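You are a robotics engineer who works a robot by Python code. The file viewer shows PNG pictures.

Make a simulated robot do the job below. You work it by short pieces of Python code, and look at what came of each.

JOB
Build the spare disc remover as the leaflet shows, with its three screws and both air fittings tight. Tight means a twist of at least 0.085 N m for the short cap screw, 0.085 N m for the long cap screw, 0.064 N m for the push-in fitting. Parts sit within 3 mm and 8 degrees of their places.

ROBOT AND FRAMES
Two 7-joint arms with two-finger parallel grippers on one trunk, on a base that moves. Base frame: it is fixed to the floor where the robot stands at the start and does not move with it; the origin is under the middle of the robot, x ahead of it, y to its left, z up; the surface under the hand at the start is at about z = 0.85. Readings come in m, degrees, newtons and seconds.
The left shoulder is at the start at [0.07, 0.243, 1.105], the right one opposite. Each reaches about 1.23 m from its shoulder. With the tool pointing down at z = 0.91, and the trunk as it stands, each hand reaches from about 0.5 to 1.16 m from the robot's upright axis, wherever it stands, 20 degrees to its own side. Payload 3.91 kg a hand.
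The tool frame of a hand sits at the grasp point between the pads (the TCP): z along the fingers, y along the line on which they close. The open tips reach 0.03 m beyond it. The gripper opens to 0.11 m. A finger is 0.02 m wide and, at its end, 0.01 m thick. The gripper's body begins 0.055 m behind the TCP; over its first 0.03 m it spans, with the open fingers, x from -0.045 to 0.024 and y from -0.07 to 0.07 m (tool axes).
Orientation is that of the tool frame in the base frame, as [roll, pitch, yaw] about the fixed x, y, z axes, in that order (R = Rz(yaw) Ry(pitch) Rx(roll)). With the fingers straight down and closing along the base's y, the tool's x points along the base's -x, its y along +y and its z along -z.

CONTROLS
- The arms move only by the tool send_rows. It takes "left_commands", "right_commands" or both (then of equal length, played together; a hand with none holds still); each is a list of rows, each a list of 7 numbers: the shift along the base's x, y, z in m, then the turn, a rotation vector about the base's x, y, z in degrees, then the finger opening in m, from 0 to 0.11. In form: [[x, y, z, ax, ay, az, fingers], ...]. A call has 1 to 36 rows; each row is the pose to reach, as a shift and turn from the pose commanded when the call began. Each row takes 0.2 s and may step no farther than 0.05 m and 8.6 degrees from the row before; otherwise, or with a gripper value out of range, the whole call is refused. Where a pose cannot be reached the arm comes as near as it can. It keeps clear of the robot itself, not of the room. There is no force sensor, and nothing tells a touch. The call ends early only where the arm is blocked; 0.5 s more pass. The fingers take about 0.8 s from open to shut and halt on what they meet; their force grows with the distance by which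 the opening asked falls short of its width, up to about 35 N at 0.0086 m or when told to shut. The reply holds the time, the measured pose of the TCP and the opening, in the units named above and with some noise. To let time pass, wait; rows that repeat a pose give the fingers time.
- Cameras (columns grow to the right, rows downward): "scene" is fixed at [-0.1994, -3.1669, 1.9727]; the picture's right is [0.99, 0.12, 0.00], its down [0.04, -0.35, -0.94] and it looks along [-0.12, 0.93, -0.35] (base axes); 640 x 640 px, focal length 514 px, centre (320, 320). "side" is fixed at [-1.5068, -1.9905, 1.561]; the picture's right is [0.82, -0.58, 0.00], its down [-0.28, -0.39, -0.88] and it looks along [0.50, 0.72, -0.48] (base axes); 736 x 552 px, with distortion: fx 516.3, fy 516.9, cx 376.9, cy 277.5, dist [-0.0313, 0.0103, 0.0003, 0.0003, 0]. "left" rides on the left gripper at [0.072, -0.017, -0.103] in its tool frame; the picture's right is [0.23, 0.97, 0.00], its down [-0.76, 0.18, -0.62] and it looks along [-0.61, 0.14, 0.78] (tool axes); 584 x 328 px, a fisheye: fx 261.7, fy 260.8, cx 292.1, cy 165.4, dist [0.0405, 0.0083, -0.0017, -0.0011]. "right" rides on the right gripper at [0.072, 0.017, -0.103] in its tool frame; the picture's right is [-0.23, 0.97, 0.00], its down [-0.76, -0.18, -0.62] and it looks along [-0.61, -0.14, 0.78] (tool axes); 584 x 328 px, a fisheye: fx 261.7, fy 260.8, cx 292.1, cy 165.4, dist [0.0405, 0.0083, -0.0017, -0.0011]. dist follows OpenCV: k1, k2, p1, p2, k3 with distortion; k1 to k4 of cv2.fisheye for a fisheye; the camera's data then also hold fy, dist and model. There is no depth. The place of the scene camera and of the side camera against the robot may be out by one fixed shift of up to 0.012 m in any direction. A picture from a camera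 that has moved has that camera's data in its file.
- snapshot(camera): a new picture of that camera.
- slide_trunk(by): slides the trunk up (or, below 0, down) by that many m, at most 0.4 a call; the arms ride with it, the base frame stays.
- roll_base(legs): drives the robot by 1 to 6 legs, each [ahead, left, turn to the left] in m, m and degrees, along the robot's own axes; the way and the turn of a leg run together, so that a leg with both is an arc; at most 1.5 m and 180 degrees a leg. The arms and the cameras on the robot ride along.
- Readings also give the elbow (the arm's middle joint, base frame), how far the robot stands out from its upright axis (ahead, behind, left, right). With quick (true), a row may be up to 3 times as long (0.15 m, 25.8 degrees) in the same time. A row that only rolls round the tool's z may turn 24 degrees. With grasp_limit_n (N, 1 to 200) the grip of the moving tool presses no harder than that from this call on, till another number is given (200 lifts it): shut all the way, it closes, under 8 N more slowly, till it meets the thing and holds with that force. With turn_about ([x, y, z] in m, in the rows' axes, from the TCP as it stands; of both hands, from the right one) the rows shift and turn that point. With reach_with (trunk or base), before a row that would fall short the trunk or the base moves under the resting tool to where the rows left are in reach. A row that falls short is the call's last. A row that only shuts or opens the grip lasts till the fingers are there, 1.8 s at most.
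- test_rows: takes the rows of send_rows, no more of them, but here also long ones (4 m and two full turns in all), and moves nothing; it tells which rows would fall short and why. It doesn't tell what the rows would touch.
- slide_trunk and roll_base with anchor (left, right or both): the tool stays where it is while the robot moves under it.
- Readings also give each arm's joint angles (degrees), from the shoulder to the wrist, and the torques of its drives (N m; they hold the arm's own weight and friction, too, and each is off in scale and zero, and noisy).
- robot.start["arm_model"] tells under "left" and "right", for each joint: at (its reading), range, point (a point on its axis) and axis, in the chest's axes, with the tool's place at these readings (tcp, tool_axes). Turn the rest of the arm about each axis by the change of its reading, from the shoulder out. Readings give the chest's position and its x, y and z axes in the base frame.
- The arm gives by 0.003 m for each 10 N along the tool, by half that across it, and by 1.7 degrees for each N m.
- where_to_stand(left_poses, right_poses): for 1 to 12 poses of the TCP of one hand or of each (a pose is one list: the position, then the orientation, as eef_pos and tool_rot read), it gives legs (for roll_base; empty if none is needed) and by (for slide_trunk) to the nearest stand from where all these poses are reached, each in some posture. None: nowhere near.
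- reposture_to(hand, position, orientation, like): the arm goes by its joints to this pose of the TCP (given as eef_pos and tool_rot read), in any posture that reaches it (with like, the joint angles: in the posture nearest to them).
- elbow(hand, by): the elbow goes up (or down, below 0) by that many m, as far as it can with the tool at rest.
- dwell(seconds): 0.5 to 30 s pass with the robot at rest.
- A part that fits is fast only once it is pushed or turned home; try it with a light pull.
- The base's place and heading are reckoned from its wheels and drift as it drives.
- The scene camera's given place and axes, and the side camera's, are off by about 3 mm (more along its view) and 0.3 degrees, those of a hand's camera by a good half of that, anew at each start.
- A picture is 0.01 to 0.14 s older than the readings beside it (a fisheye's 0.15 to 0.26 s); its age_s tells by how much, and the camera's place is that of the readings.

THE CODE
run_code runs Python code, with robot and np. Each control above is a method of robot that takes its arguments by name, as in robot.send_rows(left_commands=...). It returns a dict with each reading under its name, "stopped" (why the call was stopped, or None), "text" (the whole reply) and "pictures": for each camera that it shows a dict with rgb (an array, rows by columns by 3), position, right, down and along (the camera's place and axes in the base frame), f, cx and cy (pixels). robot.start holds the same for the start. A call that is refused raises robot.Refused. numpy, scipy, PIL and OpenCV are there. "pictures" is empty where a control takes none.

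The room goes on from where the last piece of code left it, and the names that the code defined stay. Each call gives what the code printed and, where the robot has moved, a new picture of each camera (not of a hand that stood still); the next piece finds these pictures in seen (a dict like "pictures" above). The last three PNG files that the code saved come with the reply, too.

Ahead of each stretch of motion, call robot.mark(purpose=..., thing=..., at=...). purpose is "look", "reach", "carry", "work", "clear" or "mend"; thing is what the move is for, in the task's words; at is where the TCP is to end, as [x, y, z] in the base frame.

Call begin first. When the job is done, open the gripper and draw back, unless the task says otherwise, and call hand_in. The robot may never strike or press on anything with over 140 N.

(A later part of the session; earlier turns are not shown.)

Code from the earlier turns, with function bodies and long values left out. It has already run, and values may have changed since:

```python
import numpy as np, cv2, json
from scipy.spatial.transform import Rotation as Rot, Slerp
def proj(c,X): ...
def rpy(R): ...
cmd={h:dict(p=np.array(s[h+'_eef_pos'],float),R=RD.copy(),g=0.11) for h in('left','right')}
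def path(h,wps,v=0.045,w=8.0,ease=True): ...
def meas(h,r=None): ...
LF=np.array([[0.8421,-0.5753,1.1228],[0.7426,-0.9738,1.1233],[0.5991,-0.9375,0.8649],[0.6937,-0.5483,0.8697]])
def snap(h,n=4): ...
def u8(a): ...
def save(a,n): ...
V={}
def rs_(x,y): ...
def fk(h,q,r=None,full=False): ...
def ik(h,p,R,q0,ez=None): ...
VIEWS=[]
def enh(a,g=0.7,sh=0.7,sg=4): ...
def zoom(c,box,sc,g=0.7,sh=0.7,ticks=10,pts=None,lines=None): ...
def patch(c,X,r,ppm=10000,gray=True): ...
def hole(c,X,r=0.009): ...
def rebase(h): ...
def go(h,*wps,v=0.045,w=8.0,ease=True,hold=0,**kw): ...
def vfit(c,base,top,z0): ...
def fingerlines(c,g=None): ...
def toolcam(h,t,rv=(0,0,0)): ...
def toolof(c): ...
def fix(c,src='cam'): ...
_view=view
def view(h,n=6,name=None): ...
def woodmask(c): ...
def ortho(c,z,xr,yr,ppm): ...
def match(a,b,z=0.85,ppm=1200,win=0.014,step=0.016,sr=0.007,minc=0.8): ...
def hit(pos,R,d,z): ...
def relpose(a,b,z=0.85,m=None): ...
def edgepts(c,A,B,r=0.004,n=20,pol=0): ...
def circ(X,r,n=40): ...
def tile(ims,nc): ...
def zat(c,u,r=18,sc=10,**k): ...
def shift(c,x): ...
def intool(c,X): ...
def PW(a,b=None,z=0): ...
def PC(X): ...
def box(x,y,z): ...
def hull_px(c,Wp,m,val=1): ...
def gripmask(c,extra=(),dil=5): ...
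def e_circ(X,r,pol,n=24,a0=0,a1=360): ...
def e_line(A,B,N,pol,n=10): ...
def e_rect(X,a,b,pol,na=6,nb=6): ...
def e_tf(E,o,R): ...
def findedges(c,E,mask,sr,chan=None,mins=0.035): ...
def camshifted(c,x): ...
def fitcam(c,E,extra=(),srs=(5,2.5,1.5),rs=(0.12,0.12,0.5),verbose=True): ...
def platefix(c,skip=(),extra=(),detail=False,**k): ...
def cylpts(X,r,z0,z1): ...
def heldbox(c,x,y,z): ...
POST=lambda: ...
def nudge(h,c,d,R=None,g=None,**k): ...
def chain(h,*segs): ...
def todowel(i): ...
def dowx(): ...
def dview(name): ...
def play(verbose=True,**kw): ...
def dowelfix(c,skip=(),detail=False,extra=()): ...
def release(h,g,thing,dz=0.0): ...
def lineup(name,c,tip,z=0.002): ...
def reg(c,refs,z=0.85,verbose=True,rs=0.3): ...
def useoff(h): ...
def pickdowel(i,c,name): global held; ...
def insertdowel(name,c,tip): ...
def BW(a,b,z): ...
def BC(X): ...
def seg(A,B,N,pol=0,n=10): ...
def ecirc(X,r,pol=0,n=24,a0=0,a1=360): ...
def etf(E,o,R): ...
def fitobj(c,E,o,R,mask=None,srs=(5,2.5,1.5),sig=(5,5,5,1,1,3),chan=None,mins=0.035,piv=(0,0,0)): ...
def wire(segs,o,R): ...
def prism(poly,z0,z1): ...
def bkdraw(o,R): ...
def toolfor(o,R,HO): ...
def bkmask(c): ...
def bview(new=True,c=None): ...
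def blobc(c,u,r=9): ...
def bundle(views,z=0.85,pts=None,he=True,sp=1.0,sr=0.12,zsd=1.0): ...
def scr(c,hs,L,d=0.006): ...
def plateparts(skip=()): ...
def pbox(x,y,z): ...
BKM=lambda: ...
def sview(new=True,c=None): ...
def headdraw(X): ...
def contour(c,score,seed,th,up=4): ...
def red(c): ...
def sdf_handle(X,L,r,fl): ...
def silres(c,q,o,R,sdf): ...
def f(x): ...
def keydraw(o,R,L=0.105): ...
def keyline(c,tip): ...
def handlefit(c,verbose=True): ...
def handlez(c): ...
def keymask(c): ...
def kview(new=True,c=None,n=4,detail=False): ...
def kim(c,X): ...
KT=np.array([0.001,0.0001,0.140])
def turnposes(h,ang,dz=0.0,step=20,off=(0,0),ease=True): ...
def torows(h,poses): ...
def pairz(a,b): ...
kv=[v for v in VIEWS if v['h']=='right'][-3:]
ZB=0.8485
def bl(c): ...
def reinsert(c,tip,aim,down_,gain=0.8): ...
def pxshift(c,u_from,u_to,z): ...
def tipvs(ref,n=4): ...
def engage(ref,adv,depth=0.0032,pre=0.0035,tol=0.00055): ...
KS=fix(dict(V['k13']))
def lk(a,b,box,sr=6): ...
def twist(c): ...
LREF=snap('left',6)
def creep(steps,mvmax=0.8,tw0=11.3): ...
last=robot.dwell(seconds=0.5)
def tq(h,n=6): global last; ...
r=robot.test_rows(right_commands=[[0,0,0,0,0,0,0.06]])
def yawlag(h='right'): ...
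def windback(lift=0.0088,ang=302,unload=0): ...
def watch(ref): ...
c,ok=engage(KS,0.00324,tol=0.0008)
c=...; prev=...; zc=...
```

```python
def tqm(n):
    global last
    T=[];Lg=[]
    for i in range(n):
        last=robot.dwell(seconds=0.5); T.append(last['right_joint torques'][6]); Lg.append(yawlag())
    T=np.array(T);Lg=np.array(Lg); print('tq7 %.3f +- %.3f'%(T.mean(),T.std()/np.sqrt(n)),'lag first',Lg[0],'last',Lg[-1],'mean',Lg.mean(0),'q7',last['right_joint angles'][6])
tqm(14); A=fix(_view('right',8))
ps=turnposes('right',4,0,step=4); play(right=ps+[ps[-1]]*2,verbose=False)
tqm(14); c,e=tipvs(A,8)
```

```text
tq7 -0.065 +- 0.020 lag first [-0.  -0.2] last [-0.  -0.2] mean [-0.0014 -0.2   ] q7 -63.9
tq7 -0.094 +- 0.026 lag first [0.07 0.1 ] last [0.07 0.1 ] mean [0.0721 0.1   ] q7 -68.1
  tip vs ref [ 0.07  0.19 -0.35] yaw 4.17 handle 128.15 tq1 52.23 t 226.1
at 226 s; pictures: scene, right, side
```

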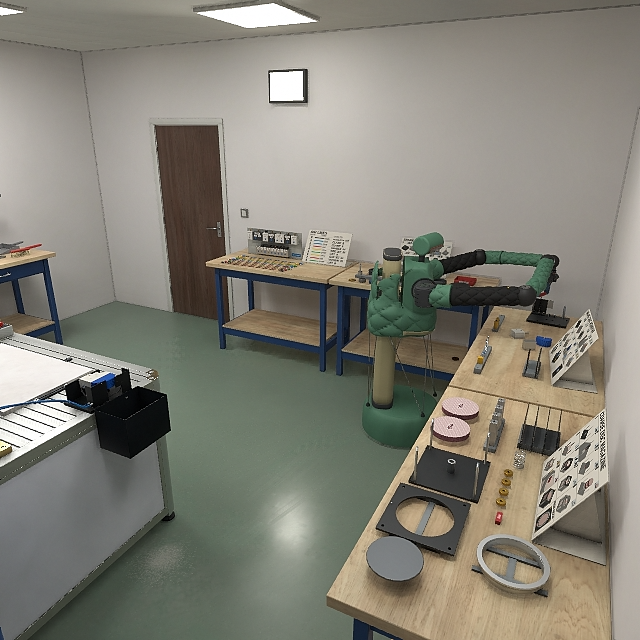

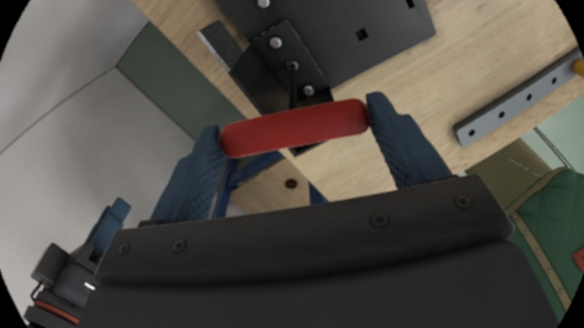

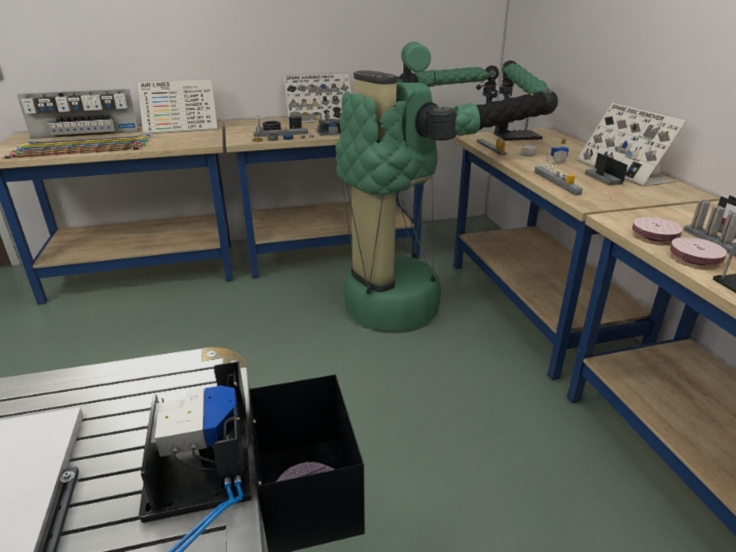

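```python
k7=fix(dict(kv[2]))
for nm,v in(('loaded 131',A),('now 135',c)):
    b=fix(dict(v)); x=reg(b,[k7],ZB); print(nm,((b['p']+b['M']@KT)-(k7['p']+k7['M']@KT))*1e3,handlez(b),handlez(k7))
save(np.hstack([zoom(k7,(255,25,335,105),9,g=0.6),zoom(A,(255,25,335,105),9,g=0.6)]),'a.png')
```

```text
reg [-0.57 -0.98 -0.66  0.04  0.09 -0.63] sd [0.15 0.27 0.19] n 62 rms 0.81 tool [0.8271 0.06   1.0172] true-raw [ 361.4 -660.1 1061.9]
loaded 131 [ 0.2326 -0.0841 -4.1066] (np.float64(128.04), np.float64(37.08), array([135.6, 132. , 124.4, 120.1])) (np.float64(127.5), np.float64(36.8), array([135.1, 131.6, 123.8, 119.5]))
reg [ 0.8  -1.09 -1.22  0.03  0.17 -0.53] sd [0.21 0.31 0.22] n 57 rms 2.87 tool [0.8278 0.0601 1.0167] true-raw [ 362.  -660.  1061.4]
now 135 [ 0.2645  0.0692 -4.6601] (np.float64(128.15), np.float64(37.12), array([135.6, 132.2, 124.6, 120.2])) (np.float64(127.5), np.float64(36.8), array([135.1, 131.6, 123.8, 119.5]))
at 226 s; pictures: a.png
```

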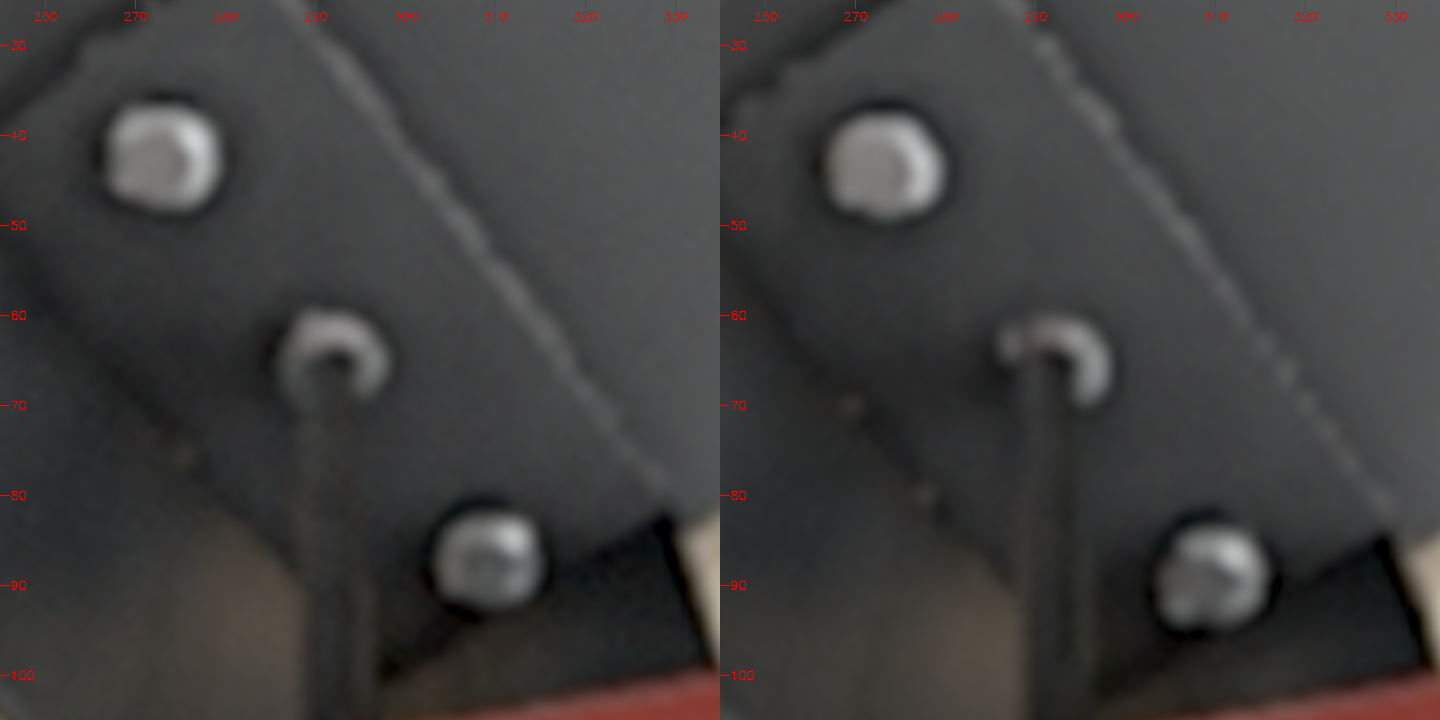

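```python
import inspect
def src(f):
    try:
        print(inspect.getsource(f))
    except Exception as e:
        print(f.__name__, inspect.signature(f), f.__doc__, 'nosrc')
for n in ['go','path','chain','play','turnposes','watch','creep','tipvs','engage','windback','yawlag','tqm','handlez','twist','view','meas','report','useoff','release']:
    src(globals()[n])
print(cmd)
```

```text
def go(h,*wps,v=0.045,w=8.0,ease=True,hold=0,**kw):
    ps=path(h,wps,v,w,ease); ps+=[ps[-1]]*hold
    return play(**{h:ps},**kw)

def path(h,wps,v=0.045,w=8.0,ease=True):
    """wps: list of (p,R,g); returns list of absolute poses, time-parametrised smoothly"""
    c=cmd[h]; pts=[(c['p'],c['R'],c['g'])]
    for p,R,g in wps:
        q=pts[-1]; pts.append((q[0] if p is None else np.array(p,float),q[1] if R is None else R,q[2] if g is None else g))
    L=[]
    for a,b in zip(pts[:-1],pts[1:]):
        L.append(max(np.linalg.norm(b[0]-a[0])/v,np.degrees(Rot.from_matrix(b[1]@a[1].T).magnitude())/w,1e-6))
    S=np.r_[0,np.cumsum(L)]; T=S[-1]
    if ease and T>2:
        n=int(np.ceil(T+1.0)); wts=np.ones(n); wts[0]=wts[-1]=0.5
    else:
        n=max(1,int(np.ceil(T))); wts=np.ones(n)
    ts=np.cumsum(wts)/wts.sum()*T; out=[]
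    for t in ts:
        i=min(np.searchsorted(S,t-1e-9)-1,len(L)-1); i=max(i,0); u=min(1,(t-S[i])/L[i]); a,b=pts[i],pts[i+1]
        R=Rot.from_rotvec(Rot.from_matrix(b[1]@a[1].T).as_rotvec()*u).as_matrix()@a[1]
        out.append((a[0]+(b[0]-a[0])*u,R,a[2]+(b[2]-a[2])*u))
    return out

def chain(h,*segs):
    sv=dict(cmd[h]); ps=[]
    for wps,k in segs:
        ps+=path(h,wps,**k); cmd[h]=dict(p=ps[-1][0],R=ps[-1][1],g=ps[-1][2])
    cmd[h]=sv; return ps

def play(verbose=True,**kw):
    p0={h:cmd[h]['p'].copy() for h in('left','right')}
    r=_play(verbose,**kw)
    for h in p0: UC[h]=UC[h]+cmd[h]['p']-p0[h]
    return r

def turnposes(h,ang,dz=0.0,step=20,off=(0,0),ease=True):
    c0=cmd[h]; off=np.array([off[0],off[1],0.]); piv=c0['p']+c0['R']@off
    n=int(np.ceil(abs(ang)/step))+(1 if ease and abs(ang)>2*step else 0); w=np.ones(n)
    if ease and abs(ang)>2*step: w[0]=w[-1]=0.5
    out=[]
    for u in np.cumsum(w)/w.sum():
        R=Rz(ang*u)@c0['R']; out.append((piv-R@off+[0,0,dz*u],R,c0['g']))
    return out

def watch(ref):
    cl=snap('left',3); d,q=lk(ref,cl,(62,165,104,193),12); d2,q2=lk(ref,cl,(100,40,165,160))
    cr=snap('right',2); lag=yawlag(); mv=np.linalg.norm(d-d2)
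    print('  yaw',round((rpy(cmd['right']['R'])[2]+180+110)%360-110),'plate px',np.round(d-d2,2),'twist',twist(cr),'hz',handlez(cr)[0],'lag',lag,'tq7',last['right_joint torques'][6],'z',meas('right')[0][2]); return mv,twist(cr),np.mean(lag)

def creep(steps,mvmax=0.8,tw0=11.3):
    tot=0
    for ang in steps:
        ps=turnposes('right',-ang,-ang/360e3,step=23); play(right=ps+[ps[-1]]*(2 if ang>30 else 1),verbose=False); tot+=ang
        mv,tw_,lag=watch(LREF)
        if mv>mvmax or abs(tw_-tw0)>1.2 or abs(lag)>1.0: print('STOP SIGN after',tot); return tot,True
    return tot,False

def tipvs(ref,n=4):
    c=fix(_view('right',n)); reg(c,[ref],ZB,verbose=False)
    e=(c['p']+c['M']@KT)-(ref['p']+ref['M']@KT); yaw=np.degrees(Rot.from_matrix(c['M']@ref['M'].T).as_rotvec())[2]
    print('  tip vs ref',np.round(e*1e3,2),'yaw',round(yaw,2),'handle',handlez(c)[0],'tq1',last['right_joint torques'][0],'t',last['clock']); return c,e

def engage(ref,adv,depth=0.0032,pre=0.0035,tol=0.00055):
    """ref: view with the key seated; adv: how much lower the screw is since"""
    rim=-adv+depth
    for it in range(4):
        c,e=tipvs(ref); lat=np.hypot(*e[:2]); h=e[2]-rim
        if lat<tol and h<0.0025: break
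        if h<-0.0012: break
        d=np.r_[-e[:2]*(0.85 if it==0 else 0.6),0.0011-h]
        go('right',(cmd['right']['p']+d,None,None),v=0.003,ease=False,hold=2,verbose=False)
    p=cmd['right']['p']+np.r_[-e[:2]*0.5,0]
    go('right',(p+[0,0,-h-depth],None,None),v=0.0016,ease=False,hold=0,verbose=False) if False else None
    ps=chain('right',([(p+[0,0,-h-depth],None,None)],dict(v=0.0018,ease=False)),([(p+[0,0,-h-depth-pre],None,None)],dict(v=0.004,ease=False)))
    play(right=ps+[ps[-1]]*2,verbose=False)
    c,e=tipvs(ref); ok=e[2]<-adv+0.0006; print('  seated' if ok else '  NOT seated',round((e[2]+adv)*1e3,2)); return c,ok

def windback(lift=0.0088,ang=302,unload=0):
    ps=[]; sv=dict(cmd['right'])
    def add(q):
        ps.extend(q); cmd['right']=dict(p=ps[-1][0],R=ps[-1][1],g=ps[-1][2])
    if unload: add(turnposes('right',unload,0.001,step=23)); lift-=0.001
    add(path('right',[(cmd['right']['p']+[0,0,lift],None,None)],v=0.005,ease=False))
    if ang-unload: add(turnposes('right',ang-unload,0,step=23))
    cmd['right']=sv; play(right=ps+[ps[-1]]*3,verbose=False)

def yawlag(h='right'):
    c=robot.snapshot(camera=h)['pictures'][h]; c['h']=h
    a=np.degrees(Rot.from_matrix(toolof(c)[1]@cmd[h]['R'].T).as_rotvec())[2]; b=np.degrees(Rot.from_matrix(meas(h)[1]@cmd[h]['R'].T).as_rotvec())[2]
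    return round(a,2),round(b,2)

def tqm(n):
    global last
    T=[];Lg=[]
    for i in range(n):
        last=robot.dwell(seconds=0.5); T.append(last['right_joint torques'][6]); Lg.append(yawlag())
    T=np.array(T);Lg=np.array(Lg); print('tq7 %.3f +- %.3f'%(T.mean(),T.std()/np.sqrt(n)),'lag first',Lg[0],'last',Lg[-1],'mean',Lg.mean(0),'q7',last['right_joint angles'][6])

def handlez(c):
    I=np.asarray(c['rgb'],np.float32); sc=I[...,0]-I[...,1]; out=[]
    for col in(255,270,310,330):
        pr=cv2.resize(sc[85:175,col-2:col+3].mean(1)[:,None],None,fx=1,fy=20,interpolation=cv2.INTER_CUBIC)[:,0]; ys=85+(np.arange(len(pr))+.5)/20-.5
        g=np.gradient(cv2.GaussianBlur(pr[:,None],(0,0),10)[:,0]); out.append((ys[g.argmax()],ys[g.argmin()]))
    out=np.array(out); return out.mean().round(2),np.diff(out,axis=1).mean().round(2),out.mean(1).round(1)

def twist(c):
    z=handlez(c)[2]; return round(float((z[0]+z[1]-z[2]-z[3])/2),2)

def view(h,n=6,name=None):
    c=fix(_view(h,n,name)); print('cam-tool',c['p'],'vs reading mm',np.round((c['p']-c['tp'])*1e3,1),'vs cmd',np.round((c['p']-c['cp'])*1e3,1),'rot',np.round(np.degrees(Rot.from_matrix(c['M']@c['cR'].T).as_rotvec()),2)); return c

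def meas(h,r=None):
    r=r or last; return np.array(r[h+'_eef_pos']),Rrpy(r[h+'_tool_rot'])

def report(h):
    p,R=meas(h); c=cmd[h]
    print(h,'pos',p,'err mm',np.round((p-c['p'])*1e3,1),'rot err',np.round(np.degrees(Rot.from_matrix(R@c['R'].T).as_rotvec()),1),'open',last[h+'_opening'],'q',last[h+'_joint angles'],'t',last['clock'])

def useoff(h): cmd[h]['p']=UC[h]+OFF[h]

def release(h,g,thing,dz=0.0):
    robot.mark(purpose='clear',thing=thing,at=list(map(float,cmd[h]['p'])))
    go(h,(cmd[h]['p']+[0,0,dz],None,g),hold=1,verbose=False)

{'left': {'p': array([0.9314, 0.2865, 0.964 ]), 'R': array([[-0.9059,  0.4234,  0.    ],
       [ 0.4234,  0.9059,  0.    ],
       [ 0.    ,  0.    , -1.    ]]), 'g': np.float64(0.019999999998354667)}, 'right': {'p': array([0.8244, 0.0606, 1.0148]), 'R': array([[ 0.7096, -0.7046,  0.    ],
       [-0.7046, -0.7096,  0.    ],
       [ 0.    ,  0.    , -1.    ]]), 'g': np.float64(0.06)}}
at 226 s; pictures: none, as the robot has not moved
```

```python
robot.mark(purpose='work',thing='short cap screw',at=list(map(float,cmd['right']['p'])))
watch(LREF)
print(creep([23,23,23]))
```

```text
yaw 135 plate px [-0.09 -0.06] twist 11.55 hz 128.18 lag (np.float64(0.07), np.float64(0.1)) tq7 -0.1 z 1.0176
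  yaw 112 plate px [-0.05 -0.12] twist 11.45 hz 127.95 lag (np.float64(0.37), np.float64(0.2)) tq7 -0.06 z 1.0176
  yaw 89 plate px [-0.01  0.02] twist 11.15 hz 127.78 lag (np.float64(0.3), np.float64(0.4)) tq7 -0.12 z 1.0176
  yaw 66 plate px [-0.03 -0.07] twist 11.3 hz 127.72 lag (np.float64(0.48), np.float64(0.5)) tq7 0.16 z 1.0177
(69, False)
at 228 s; pictures: scene, right, side
```

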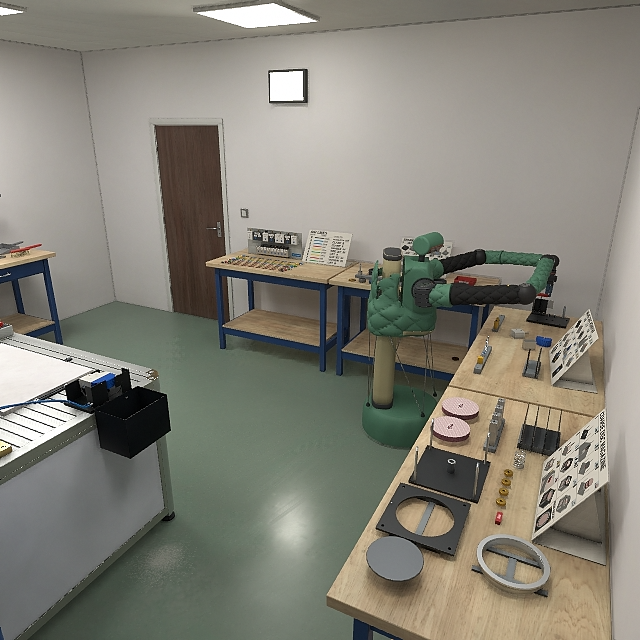

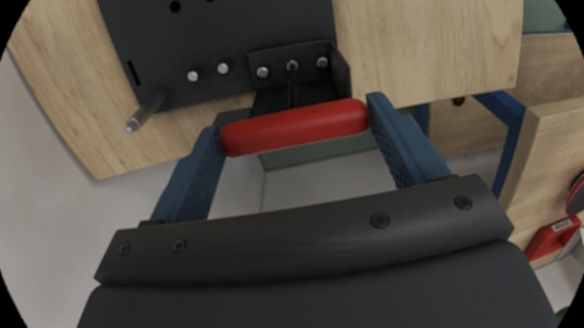

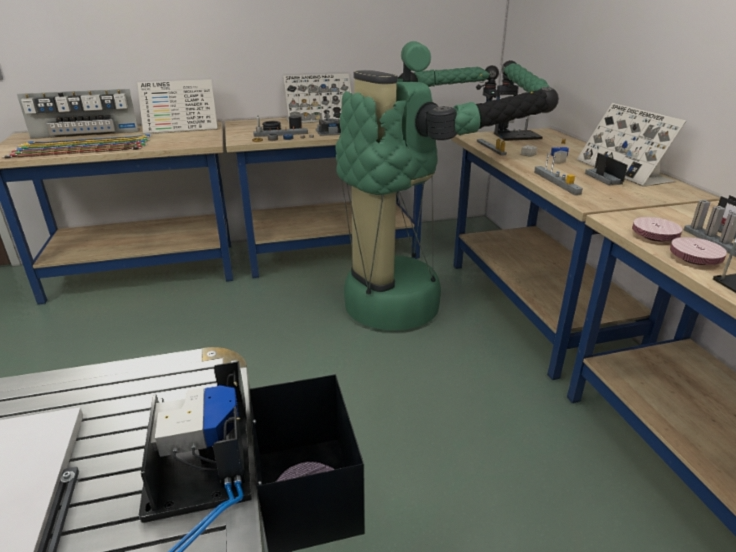

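```python
r=robot.snapshot(camera='right'); print([k for k in r.keys()])
T=[robot.snapshot(camera='right').get('right_joint torques') for i in range(5)]; print(T)
```

```text
['stopped', 'text', 'taken', 'pictures']
[None, None, None, None, None]
at 228 s; pictures: none, as the robot has not moved
```

```python
tqm(8)
c=view('right',6,'ss_now')
p=PW('sc',10); px=proj(c,p); print(px)
save(zoom(c,(int(px[0])-60,int(px[1])-40,int(px[0])+60,int(px[1])+40),8),'a.png')
```

```text
tq7 0.029 +- 0.025 lag first [0.32 0.3 ] last [0.22 0.2 ] mean [0.2588 0.2125] q7 0.8
cam-tool [0.825  0.0612 1.0171] vs reading mm [-1.7  1.2 -0.6] vs cmd [0.7 0.7 2.4] rot [0.09 0.03 0.22]
[[291.2358  64.4472]]
Traceback (most recent call last):
  File "code96", line 4, in <module>
    save(zoom(c,(int(px[0])-60,int(px[1])-40,int(px[0])+60,int(px[1])+40),8),'a.png')
                 ~~~^^^^^^^
TypeError: only length-1 arrays can be converted to Python scalars
at 232 s; pictures: scene, side
```

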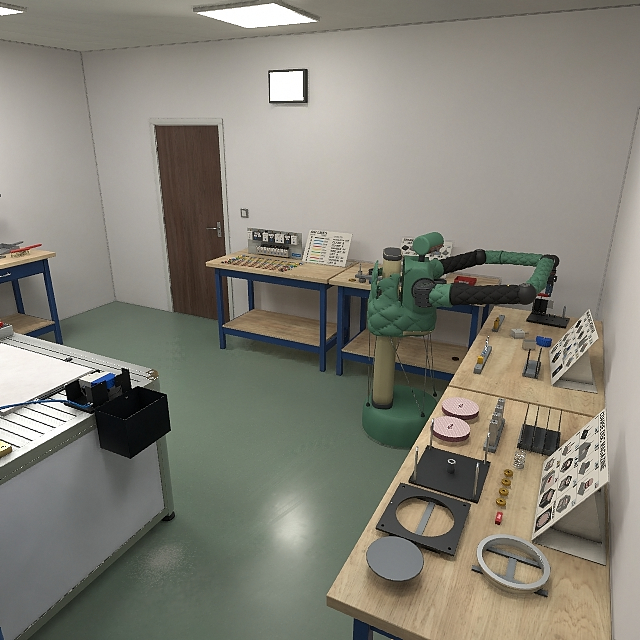

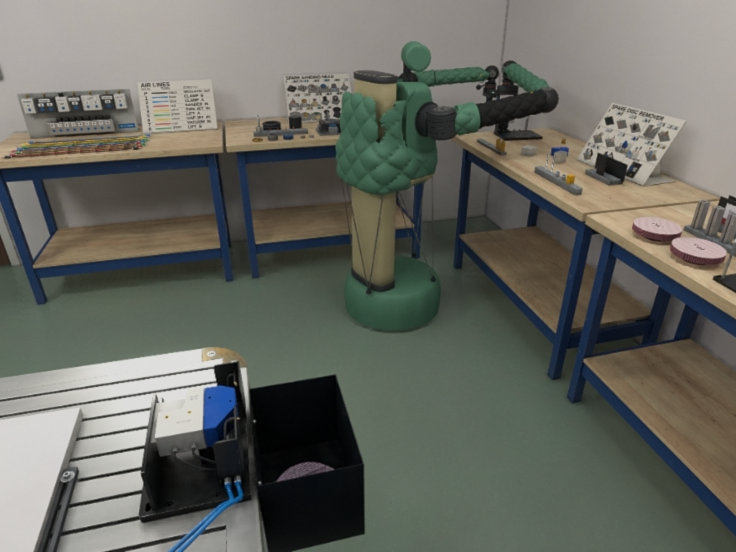

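```python
px=px.ravel()
save(zoom(c,(int(px[0])-60,int(px[1])-40,int(px[0])+60,int(px[1])+40),8),'a.png')
cl=view('left',6,'ss_left')
p=PW('sc',10); px=proj(cl,p).ravel(); print(px)
save(zoom(cl,(max(0,int(px[0])-60),max(0,int(px[1])-45),int(px[0])+60,int(px[1])+45),8),'b.png')
```

```text
cam-tool [0.9313 0.2887 0.9649] vs reading mm [-0.8  0.1  0.6] vs cmd [-0.2  2.2  0.9] rot [-0.08 -0.07  0.05]
[36.6473 54.2879]
at 232 s; pictures: a.png, b.png
```

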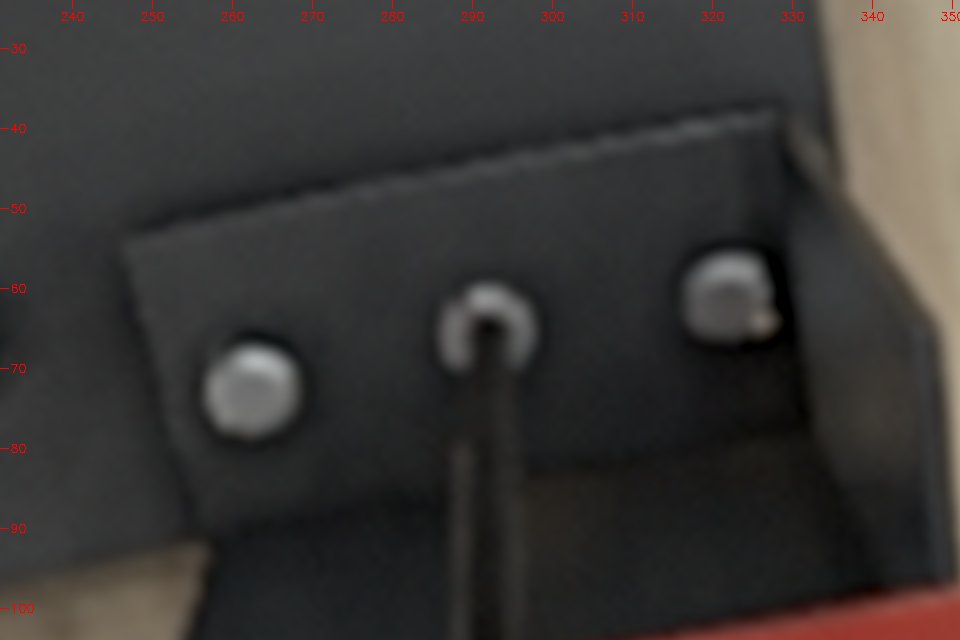

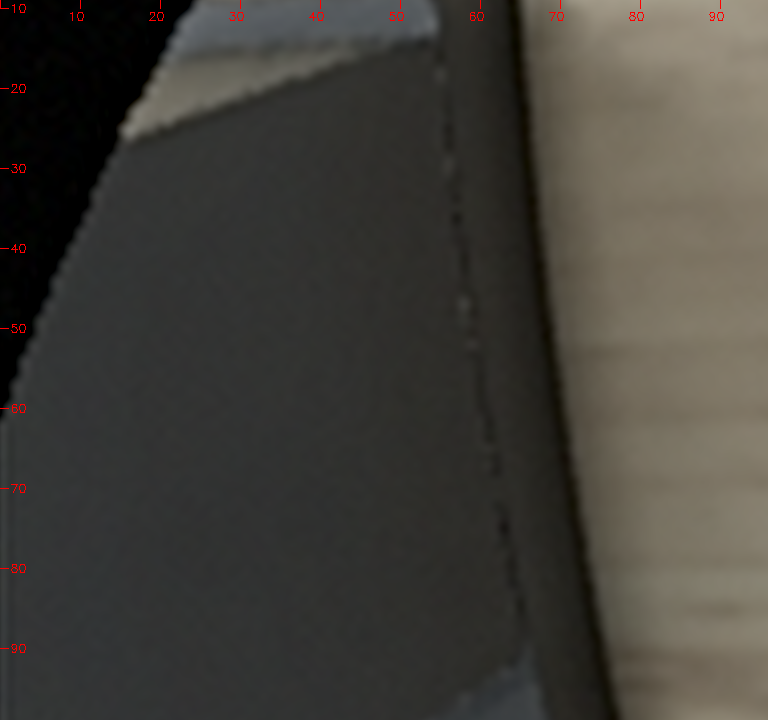

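```python
print(creep([23,23,23]))
```

```text
yaw 43 plate px [-0.08  0.06] twist 11.0 hz 127.61 lag (np.float64(0.47), np.float64(0.3)) tq7 0.17 z 1.0176
  yaw 20 plate px [-0.06  0.07] twist 11.4 hz 127.44 lag (np.float64(0.84), np.float64(0.9)) tq7 0.25 z 1.0166
  yaw -3 plate px [-0.04 -0.06] twist 11.4 hz 127.72 lag (np.float64(0.95), np.float64(1.0)) tq7 0.43 z 1.0166
(69, False)
at 234 s; pictures: scene, right, side
```

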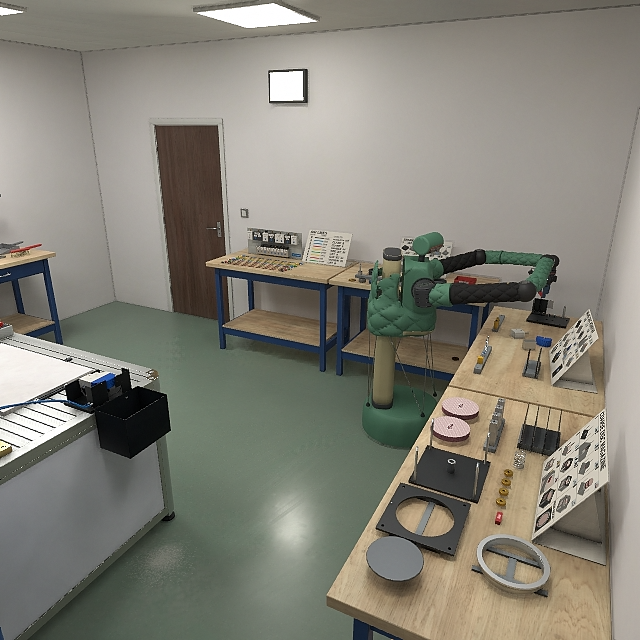

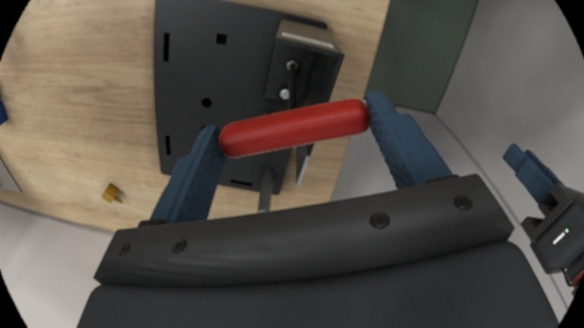

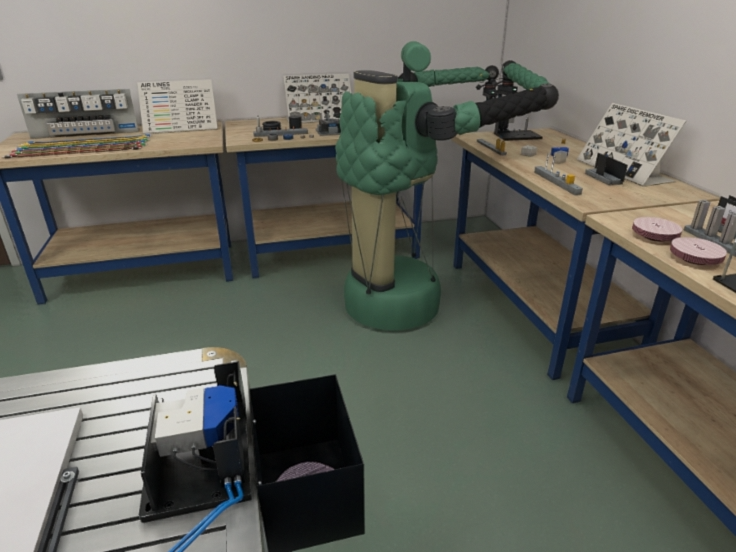

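```python
tqm(4)
print(last['text'][:1500])
```

```text
tq7 0.150 +- 0.037 lag first [0.65 0.6 ] last [0.25 0.1 ] mean [0.38 0.3 ] q7 69.5
clock: 236.3
left_eef_pos: [0.9321, 0.2886, 0.9644]
left_tool_rot: [-179.9, 0.1, 154.9]
left_opening: 0.0198
left_joint angles: [97.6, 40.1, -90.3, 77.8, -85.7, 95.2, -167.2]
left_joint torques: [36.23, -3.25, 20.41, -2.92, 1.05, -0.18, -0.12]
left_elbow: [0.5051, 0.5627, 1.114]
right_eef_pos: [0.8246, 0.0601, 1.0166]
right_tool_rot: [-179.9, -0.1, 177.3]
right_opening: 0.084
right_joint angles: [100.0, 18.9, -86.7, 85.0, 98.3, -97.1, 69.5]
right_joint torques: [48.42, -0.89, 11.05, -2.08, 0.56, 0.12, 0.13]
right_elbow: [0.5868, -0.382, 1.1471]
trunk travel left (down, up): [-0.501, 0.439]
robot x, y, heading: [-0.0017, -0.0013, 0.1]
stands out: [0.988, 0.27, 0.648, 0.461]
chest position: [0.0113, 0.0014, 1.0541]
chest axes: [[0.9999, 0.0, -0.0106], [0.0, 1.0, -0.0019], [0.0106, 0.0019, 0.9999]]
at 236 s; pictures: scene, side
```

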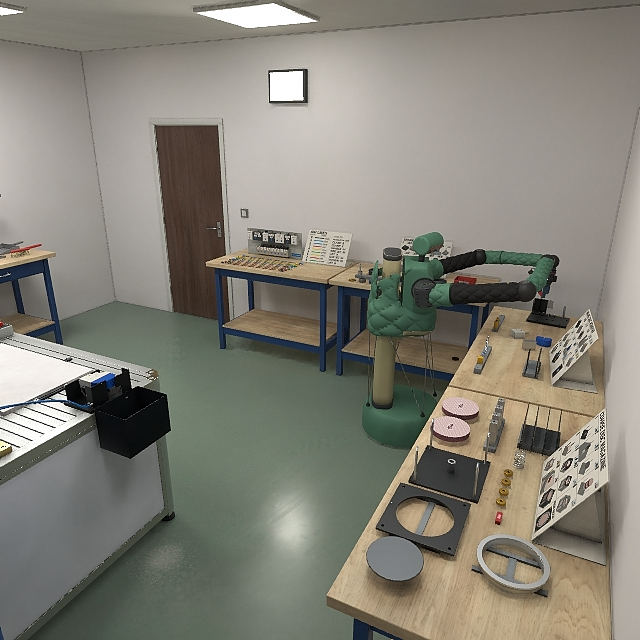

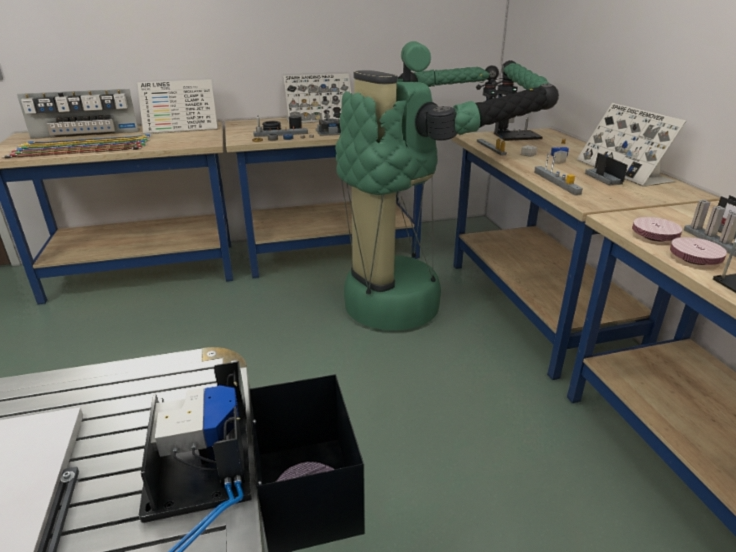

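```python
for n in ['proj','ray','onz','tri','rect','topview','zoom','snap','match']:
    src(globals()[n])
save(tile([enh(V[k]['rgb']) if False else u8(V[k]['rgb']) for k in ['l1','l2','l3','r1','rackB1','rackA1','rackA2','k1']],2),'a.png')
print(LF)
```

```text
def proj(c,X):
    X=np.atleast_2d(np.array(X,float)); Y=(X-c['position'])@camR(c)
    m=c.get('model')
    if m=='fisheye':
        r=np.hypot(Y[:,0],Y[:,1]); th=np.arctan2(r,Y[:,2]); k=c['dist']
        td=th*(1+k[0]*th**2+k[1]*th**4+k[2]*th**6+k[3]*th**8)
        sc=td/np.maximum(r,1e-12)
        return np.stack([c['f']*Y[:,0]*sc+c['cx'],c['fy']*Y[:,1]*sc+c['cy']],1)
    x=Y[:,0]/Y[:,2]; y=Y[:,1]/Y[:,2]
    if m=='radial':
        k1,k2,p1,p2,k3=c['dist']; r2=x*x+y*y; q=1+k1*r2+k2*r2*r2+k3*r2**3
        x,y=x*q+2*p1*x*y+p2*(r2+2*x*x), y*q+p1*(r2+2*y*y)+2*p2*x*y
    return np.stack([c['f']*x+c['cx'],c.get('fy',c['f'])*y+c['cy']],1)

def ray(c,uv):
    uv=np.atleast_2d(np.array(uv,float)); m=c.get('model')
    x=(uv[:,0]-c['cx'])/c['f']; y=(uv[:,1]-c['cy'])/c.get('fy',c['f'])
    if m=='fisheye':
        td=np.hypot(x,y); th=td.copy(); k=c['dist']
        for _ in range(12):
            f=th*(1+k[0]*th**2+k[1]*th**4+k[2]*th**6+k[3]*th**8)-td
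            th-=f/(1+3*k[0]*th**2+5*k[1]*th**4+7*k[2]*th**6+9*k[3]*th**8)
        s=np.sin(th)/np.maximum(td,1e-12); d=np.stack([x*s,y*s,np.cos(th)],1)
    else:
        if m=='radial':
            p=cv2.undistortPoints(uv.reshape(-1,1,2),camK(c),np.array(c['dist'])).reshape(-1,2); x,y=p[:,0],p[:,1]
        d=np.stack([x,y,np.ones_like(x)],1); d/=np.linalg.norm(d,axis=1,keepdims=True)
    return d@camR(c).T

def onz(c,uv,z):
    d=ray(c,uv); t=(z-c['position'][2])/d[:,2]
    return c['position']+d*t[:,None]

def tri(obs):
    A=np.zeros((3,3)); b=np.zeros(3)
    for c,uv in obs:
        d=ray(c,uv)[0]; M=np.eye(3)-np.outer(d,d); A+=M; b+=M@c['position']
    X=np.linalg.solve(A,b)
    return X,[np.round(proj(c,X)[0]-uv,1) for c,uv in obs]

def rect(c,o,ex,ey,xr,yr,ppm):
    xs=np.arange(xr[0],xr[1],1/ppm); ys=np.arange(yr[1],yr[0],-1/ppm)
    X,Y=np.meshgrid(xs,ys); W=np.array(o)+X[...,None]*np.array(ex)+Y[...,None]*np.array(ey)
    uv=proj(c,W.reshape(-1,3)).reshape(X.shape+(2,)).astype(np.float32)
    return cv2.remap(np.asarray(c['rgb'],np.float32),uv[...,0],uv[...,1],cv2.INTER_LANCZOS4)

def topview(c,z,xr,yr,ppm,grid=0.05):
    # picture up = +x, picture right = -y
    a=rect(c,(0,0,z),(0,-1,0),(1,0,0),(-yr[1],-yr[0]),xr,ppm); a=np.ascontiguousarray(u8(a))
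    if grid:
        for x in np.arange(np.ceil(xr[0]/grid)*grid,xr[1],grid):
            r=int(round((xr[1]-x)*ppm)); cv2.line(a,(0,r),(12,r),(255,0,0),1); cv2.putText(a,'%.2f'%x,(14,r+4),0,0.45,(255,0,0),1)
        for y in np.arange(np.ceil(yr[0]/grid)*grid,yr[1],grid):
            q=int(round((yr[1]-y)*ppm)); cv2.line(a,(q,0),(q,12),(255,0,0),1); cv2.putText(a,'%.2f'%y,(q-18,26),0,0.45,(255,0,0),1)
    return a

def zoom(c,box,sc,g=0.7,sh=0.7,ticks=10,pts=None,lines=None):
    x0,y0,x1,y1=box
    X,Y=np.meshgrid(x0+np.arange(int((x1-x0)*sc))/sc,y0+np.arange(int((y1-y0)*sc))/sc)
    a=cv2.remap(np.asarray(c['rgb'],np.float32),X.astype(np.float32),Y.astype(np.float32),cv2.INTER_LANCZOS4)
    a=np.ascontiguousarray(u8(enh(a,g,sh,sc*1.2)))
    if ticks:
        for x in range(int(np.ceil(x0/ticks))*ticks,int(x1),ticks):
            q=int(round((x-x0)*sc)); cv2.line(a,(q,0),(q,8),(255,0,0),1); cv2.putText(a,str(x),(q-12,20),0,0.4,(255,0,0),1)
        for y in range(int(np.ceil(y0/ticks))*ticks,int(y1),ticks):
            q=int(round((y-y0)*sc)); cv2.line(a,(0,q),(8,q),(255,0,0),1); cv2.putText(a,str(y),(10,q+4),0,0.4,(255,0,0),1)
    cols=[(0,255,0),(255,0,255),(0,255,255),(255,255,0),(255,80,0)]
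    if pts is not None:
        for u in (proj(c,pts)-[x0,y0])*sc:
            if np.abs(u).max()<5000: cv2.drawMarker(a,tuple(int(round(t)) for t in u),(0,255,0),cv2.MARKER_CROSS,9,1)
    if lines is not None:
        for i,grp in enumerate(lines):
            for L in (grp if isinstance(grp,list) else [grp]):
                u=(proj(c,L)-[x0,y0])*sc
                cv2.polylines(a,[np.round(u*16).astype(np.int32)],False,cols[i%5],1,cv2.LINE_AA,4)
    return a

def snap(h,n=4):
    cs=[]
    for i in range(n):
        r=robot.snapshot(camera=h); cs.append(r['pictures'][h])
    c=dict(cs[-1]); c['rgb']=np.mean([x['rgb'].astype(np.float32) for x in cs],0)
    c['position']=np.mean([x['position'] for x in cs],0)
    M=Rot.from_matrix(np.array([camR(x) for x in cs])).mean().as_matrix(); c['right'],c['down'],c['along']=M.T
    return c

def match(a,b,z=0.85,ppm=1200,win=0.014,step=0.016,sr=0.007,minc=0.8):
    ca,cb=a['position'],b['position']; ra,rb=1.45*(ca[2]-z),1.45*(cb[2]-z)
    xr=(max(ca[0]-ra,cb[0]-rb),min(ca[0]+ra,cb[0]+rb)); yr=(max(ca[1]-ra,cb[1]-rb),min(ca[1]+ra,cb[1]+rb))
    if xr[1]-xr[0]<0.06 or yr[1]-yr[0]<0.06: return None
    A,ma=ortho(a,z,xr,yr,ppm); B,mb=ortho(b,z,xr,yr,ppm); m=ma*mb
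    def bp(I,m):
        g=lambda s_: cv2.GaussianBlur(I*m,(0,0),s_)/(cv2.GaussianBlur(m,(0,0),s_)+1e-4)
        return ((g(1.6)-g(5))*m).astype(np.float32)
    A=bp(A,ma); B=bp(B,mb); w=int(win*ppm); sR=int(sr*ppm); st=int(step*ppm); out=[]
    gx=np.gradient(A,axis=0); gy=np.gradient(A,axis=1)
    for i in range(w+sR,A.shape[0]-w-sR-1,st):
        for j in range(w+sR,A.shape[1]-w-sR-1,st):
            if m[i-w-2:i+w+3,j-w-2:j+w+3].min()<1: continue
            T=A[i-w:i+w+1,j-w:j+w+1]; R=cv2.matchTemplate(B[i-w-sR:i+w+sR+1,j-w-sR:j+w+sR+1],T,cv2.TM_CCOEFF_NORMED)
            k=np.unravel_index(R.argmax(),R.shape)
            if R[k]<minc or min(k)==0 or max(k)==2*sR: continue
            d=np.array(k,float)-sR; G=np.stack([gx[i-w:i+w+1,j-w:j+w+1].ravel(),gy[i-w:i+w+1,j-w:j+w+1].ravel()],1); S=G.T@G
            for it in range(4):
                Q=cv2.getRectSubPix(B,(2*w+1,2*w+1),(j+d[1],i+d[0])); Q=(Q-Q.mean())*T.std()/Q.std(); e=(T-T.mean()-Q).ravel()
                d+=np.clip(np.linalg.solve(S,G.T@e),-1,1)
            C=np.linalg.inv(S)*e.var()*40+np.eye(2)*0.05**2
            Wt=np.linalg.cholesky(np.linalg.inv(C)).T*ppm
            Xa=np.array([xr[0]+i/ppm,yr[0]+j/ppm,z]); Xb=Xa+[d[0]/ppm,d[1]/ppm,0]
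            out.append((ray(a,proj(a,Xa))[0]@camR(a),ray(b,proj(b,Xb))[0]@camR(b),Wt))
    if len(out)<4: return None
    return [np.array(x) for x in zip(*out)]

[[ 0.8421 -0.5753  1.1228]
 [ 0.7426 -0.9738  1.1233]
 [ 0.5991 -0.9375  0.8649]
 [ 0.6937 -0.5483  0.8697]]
at 236 s; pictures: a.png
```

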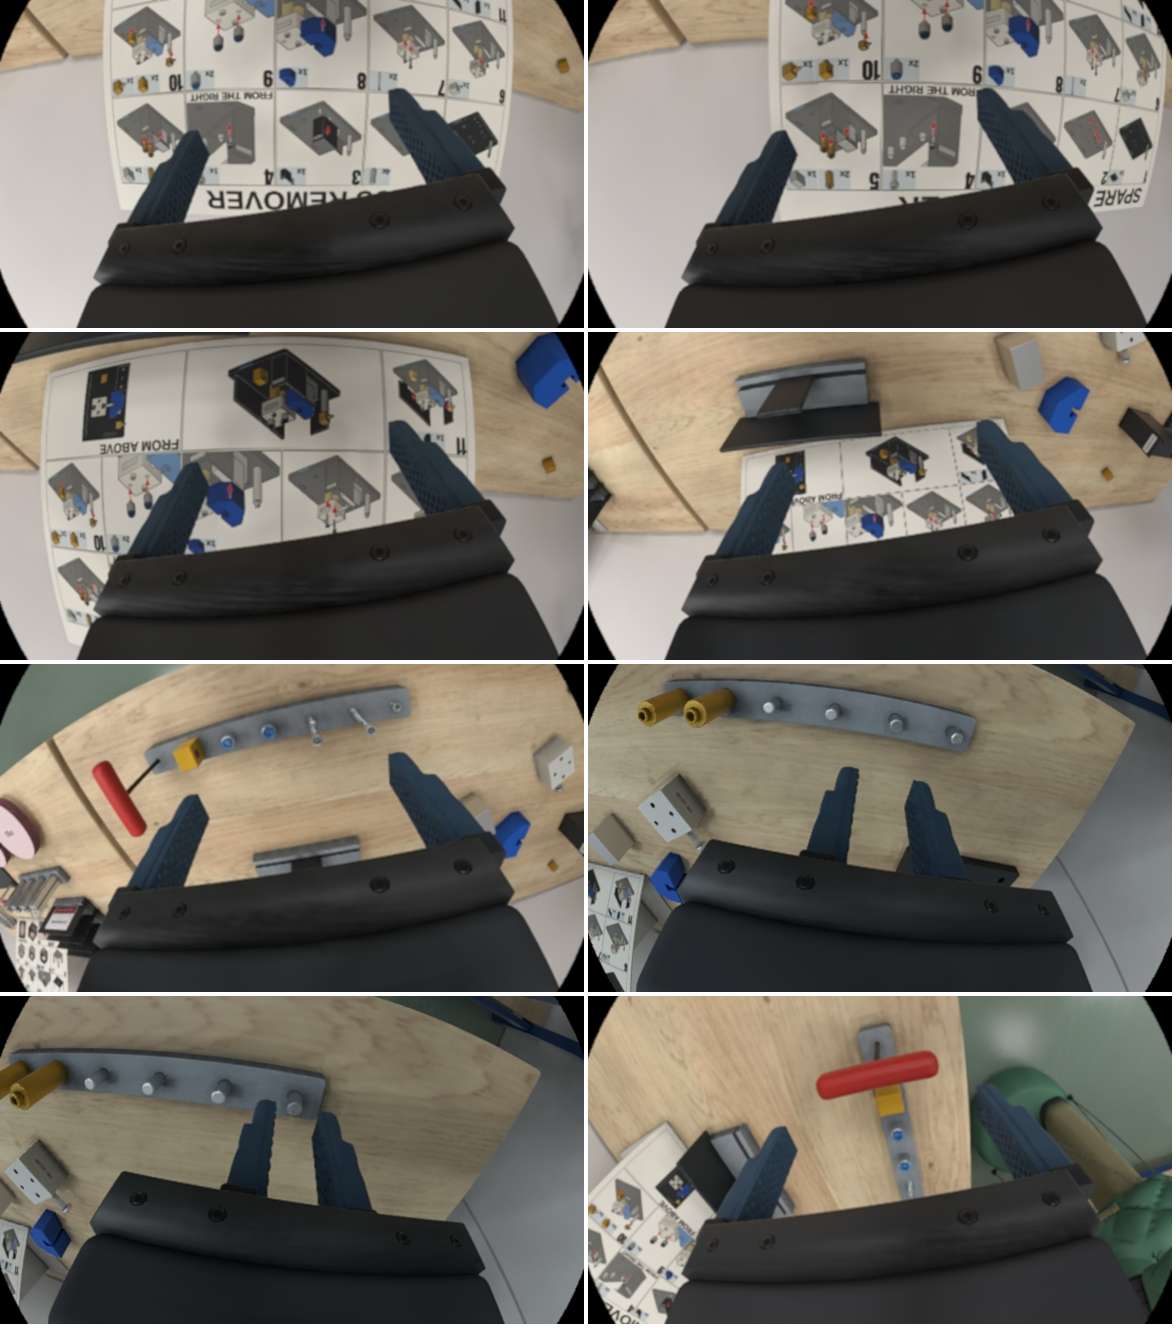

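```python
def zr(k,box,sc): return zoom(V[k],box,sc,ticks=0,g=0.9)[::-1,::-1]
save(tile([zr('l2',(192,90,296,195),6),zr('l1',(105,95,190,190),6),zr('l2',(520,10,584,110),6),zr('l1',(440,15,515,105),6)],2),'a.png')
save(tile([zr('l3',(280,118,390,215),6),zr('l1',(270,0,370,95),6),zr('l3',(180,115,290,225),6),zr('l2',(380,0,480,100),6)],2),'b.png')
save(tile([zr('l3',(215,5,355,120),6),zr('l3',(60,20,160,120),7)],2),'c.png')
```

```text
at 236 s; pictures: a.png, b.png, c.png
```

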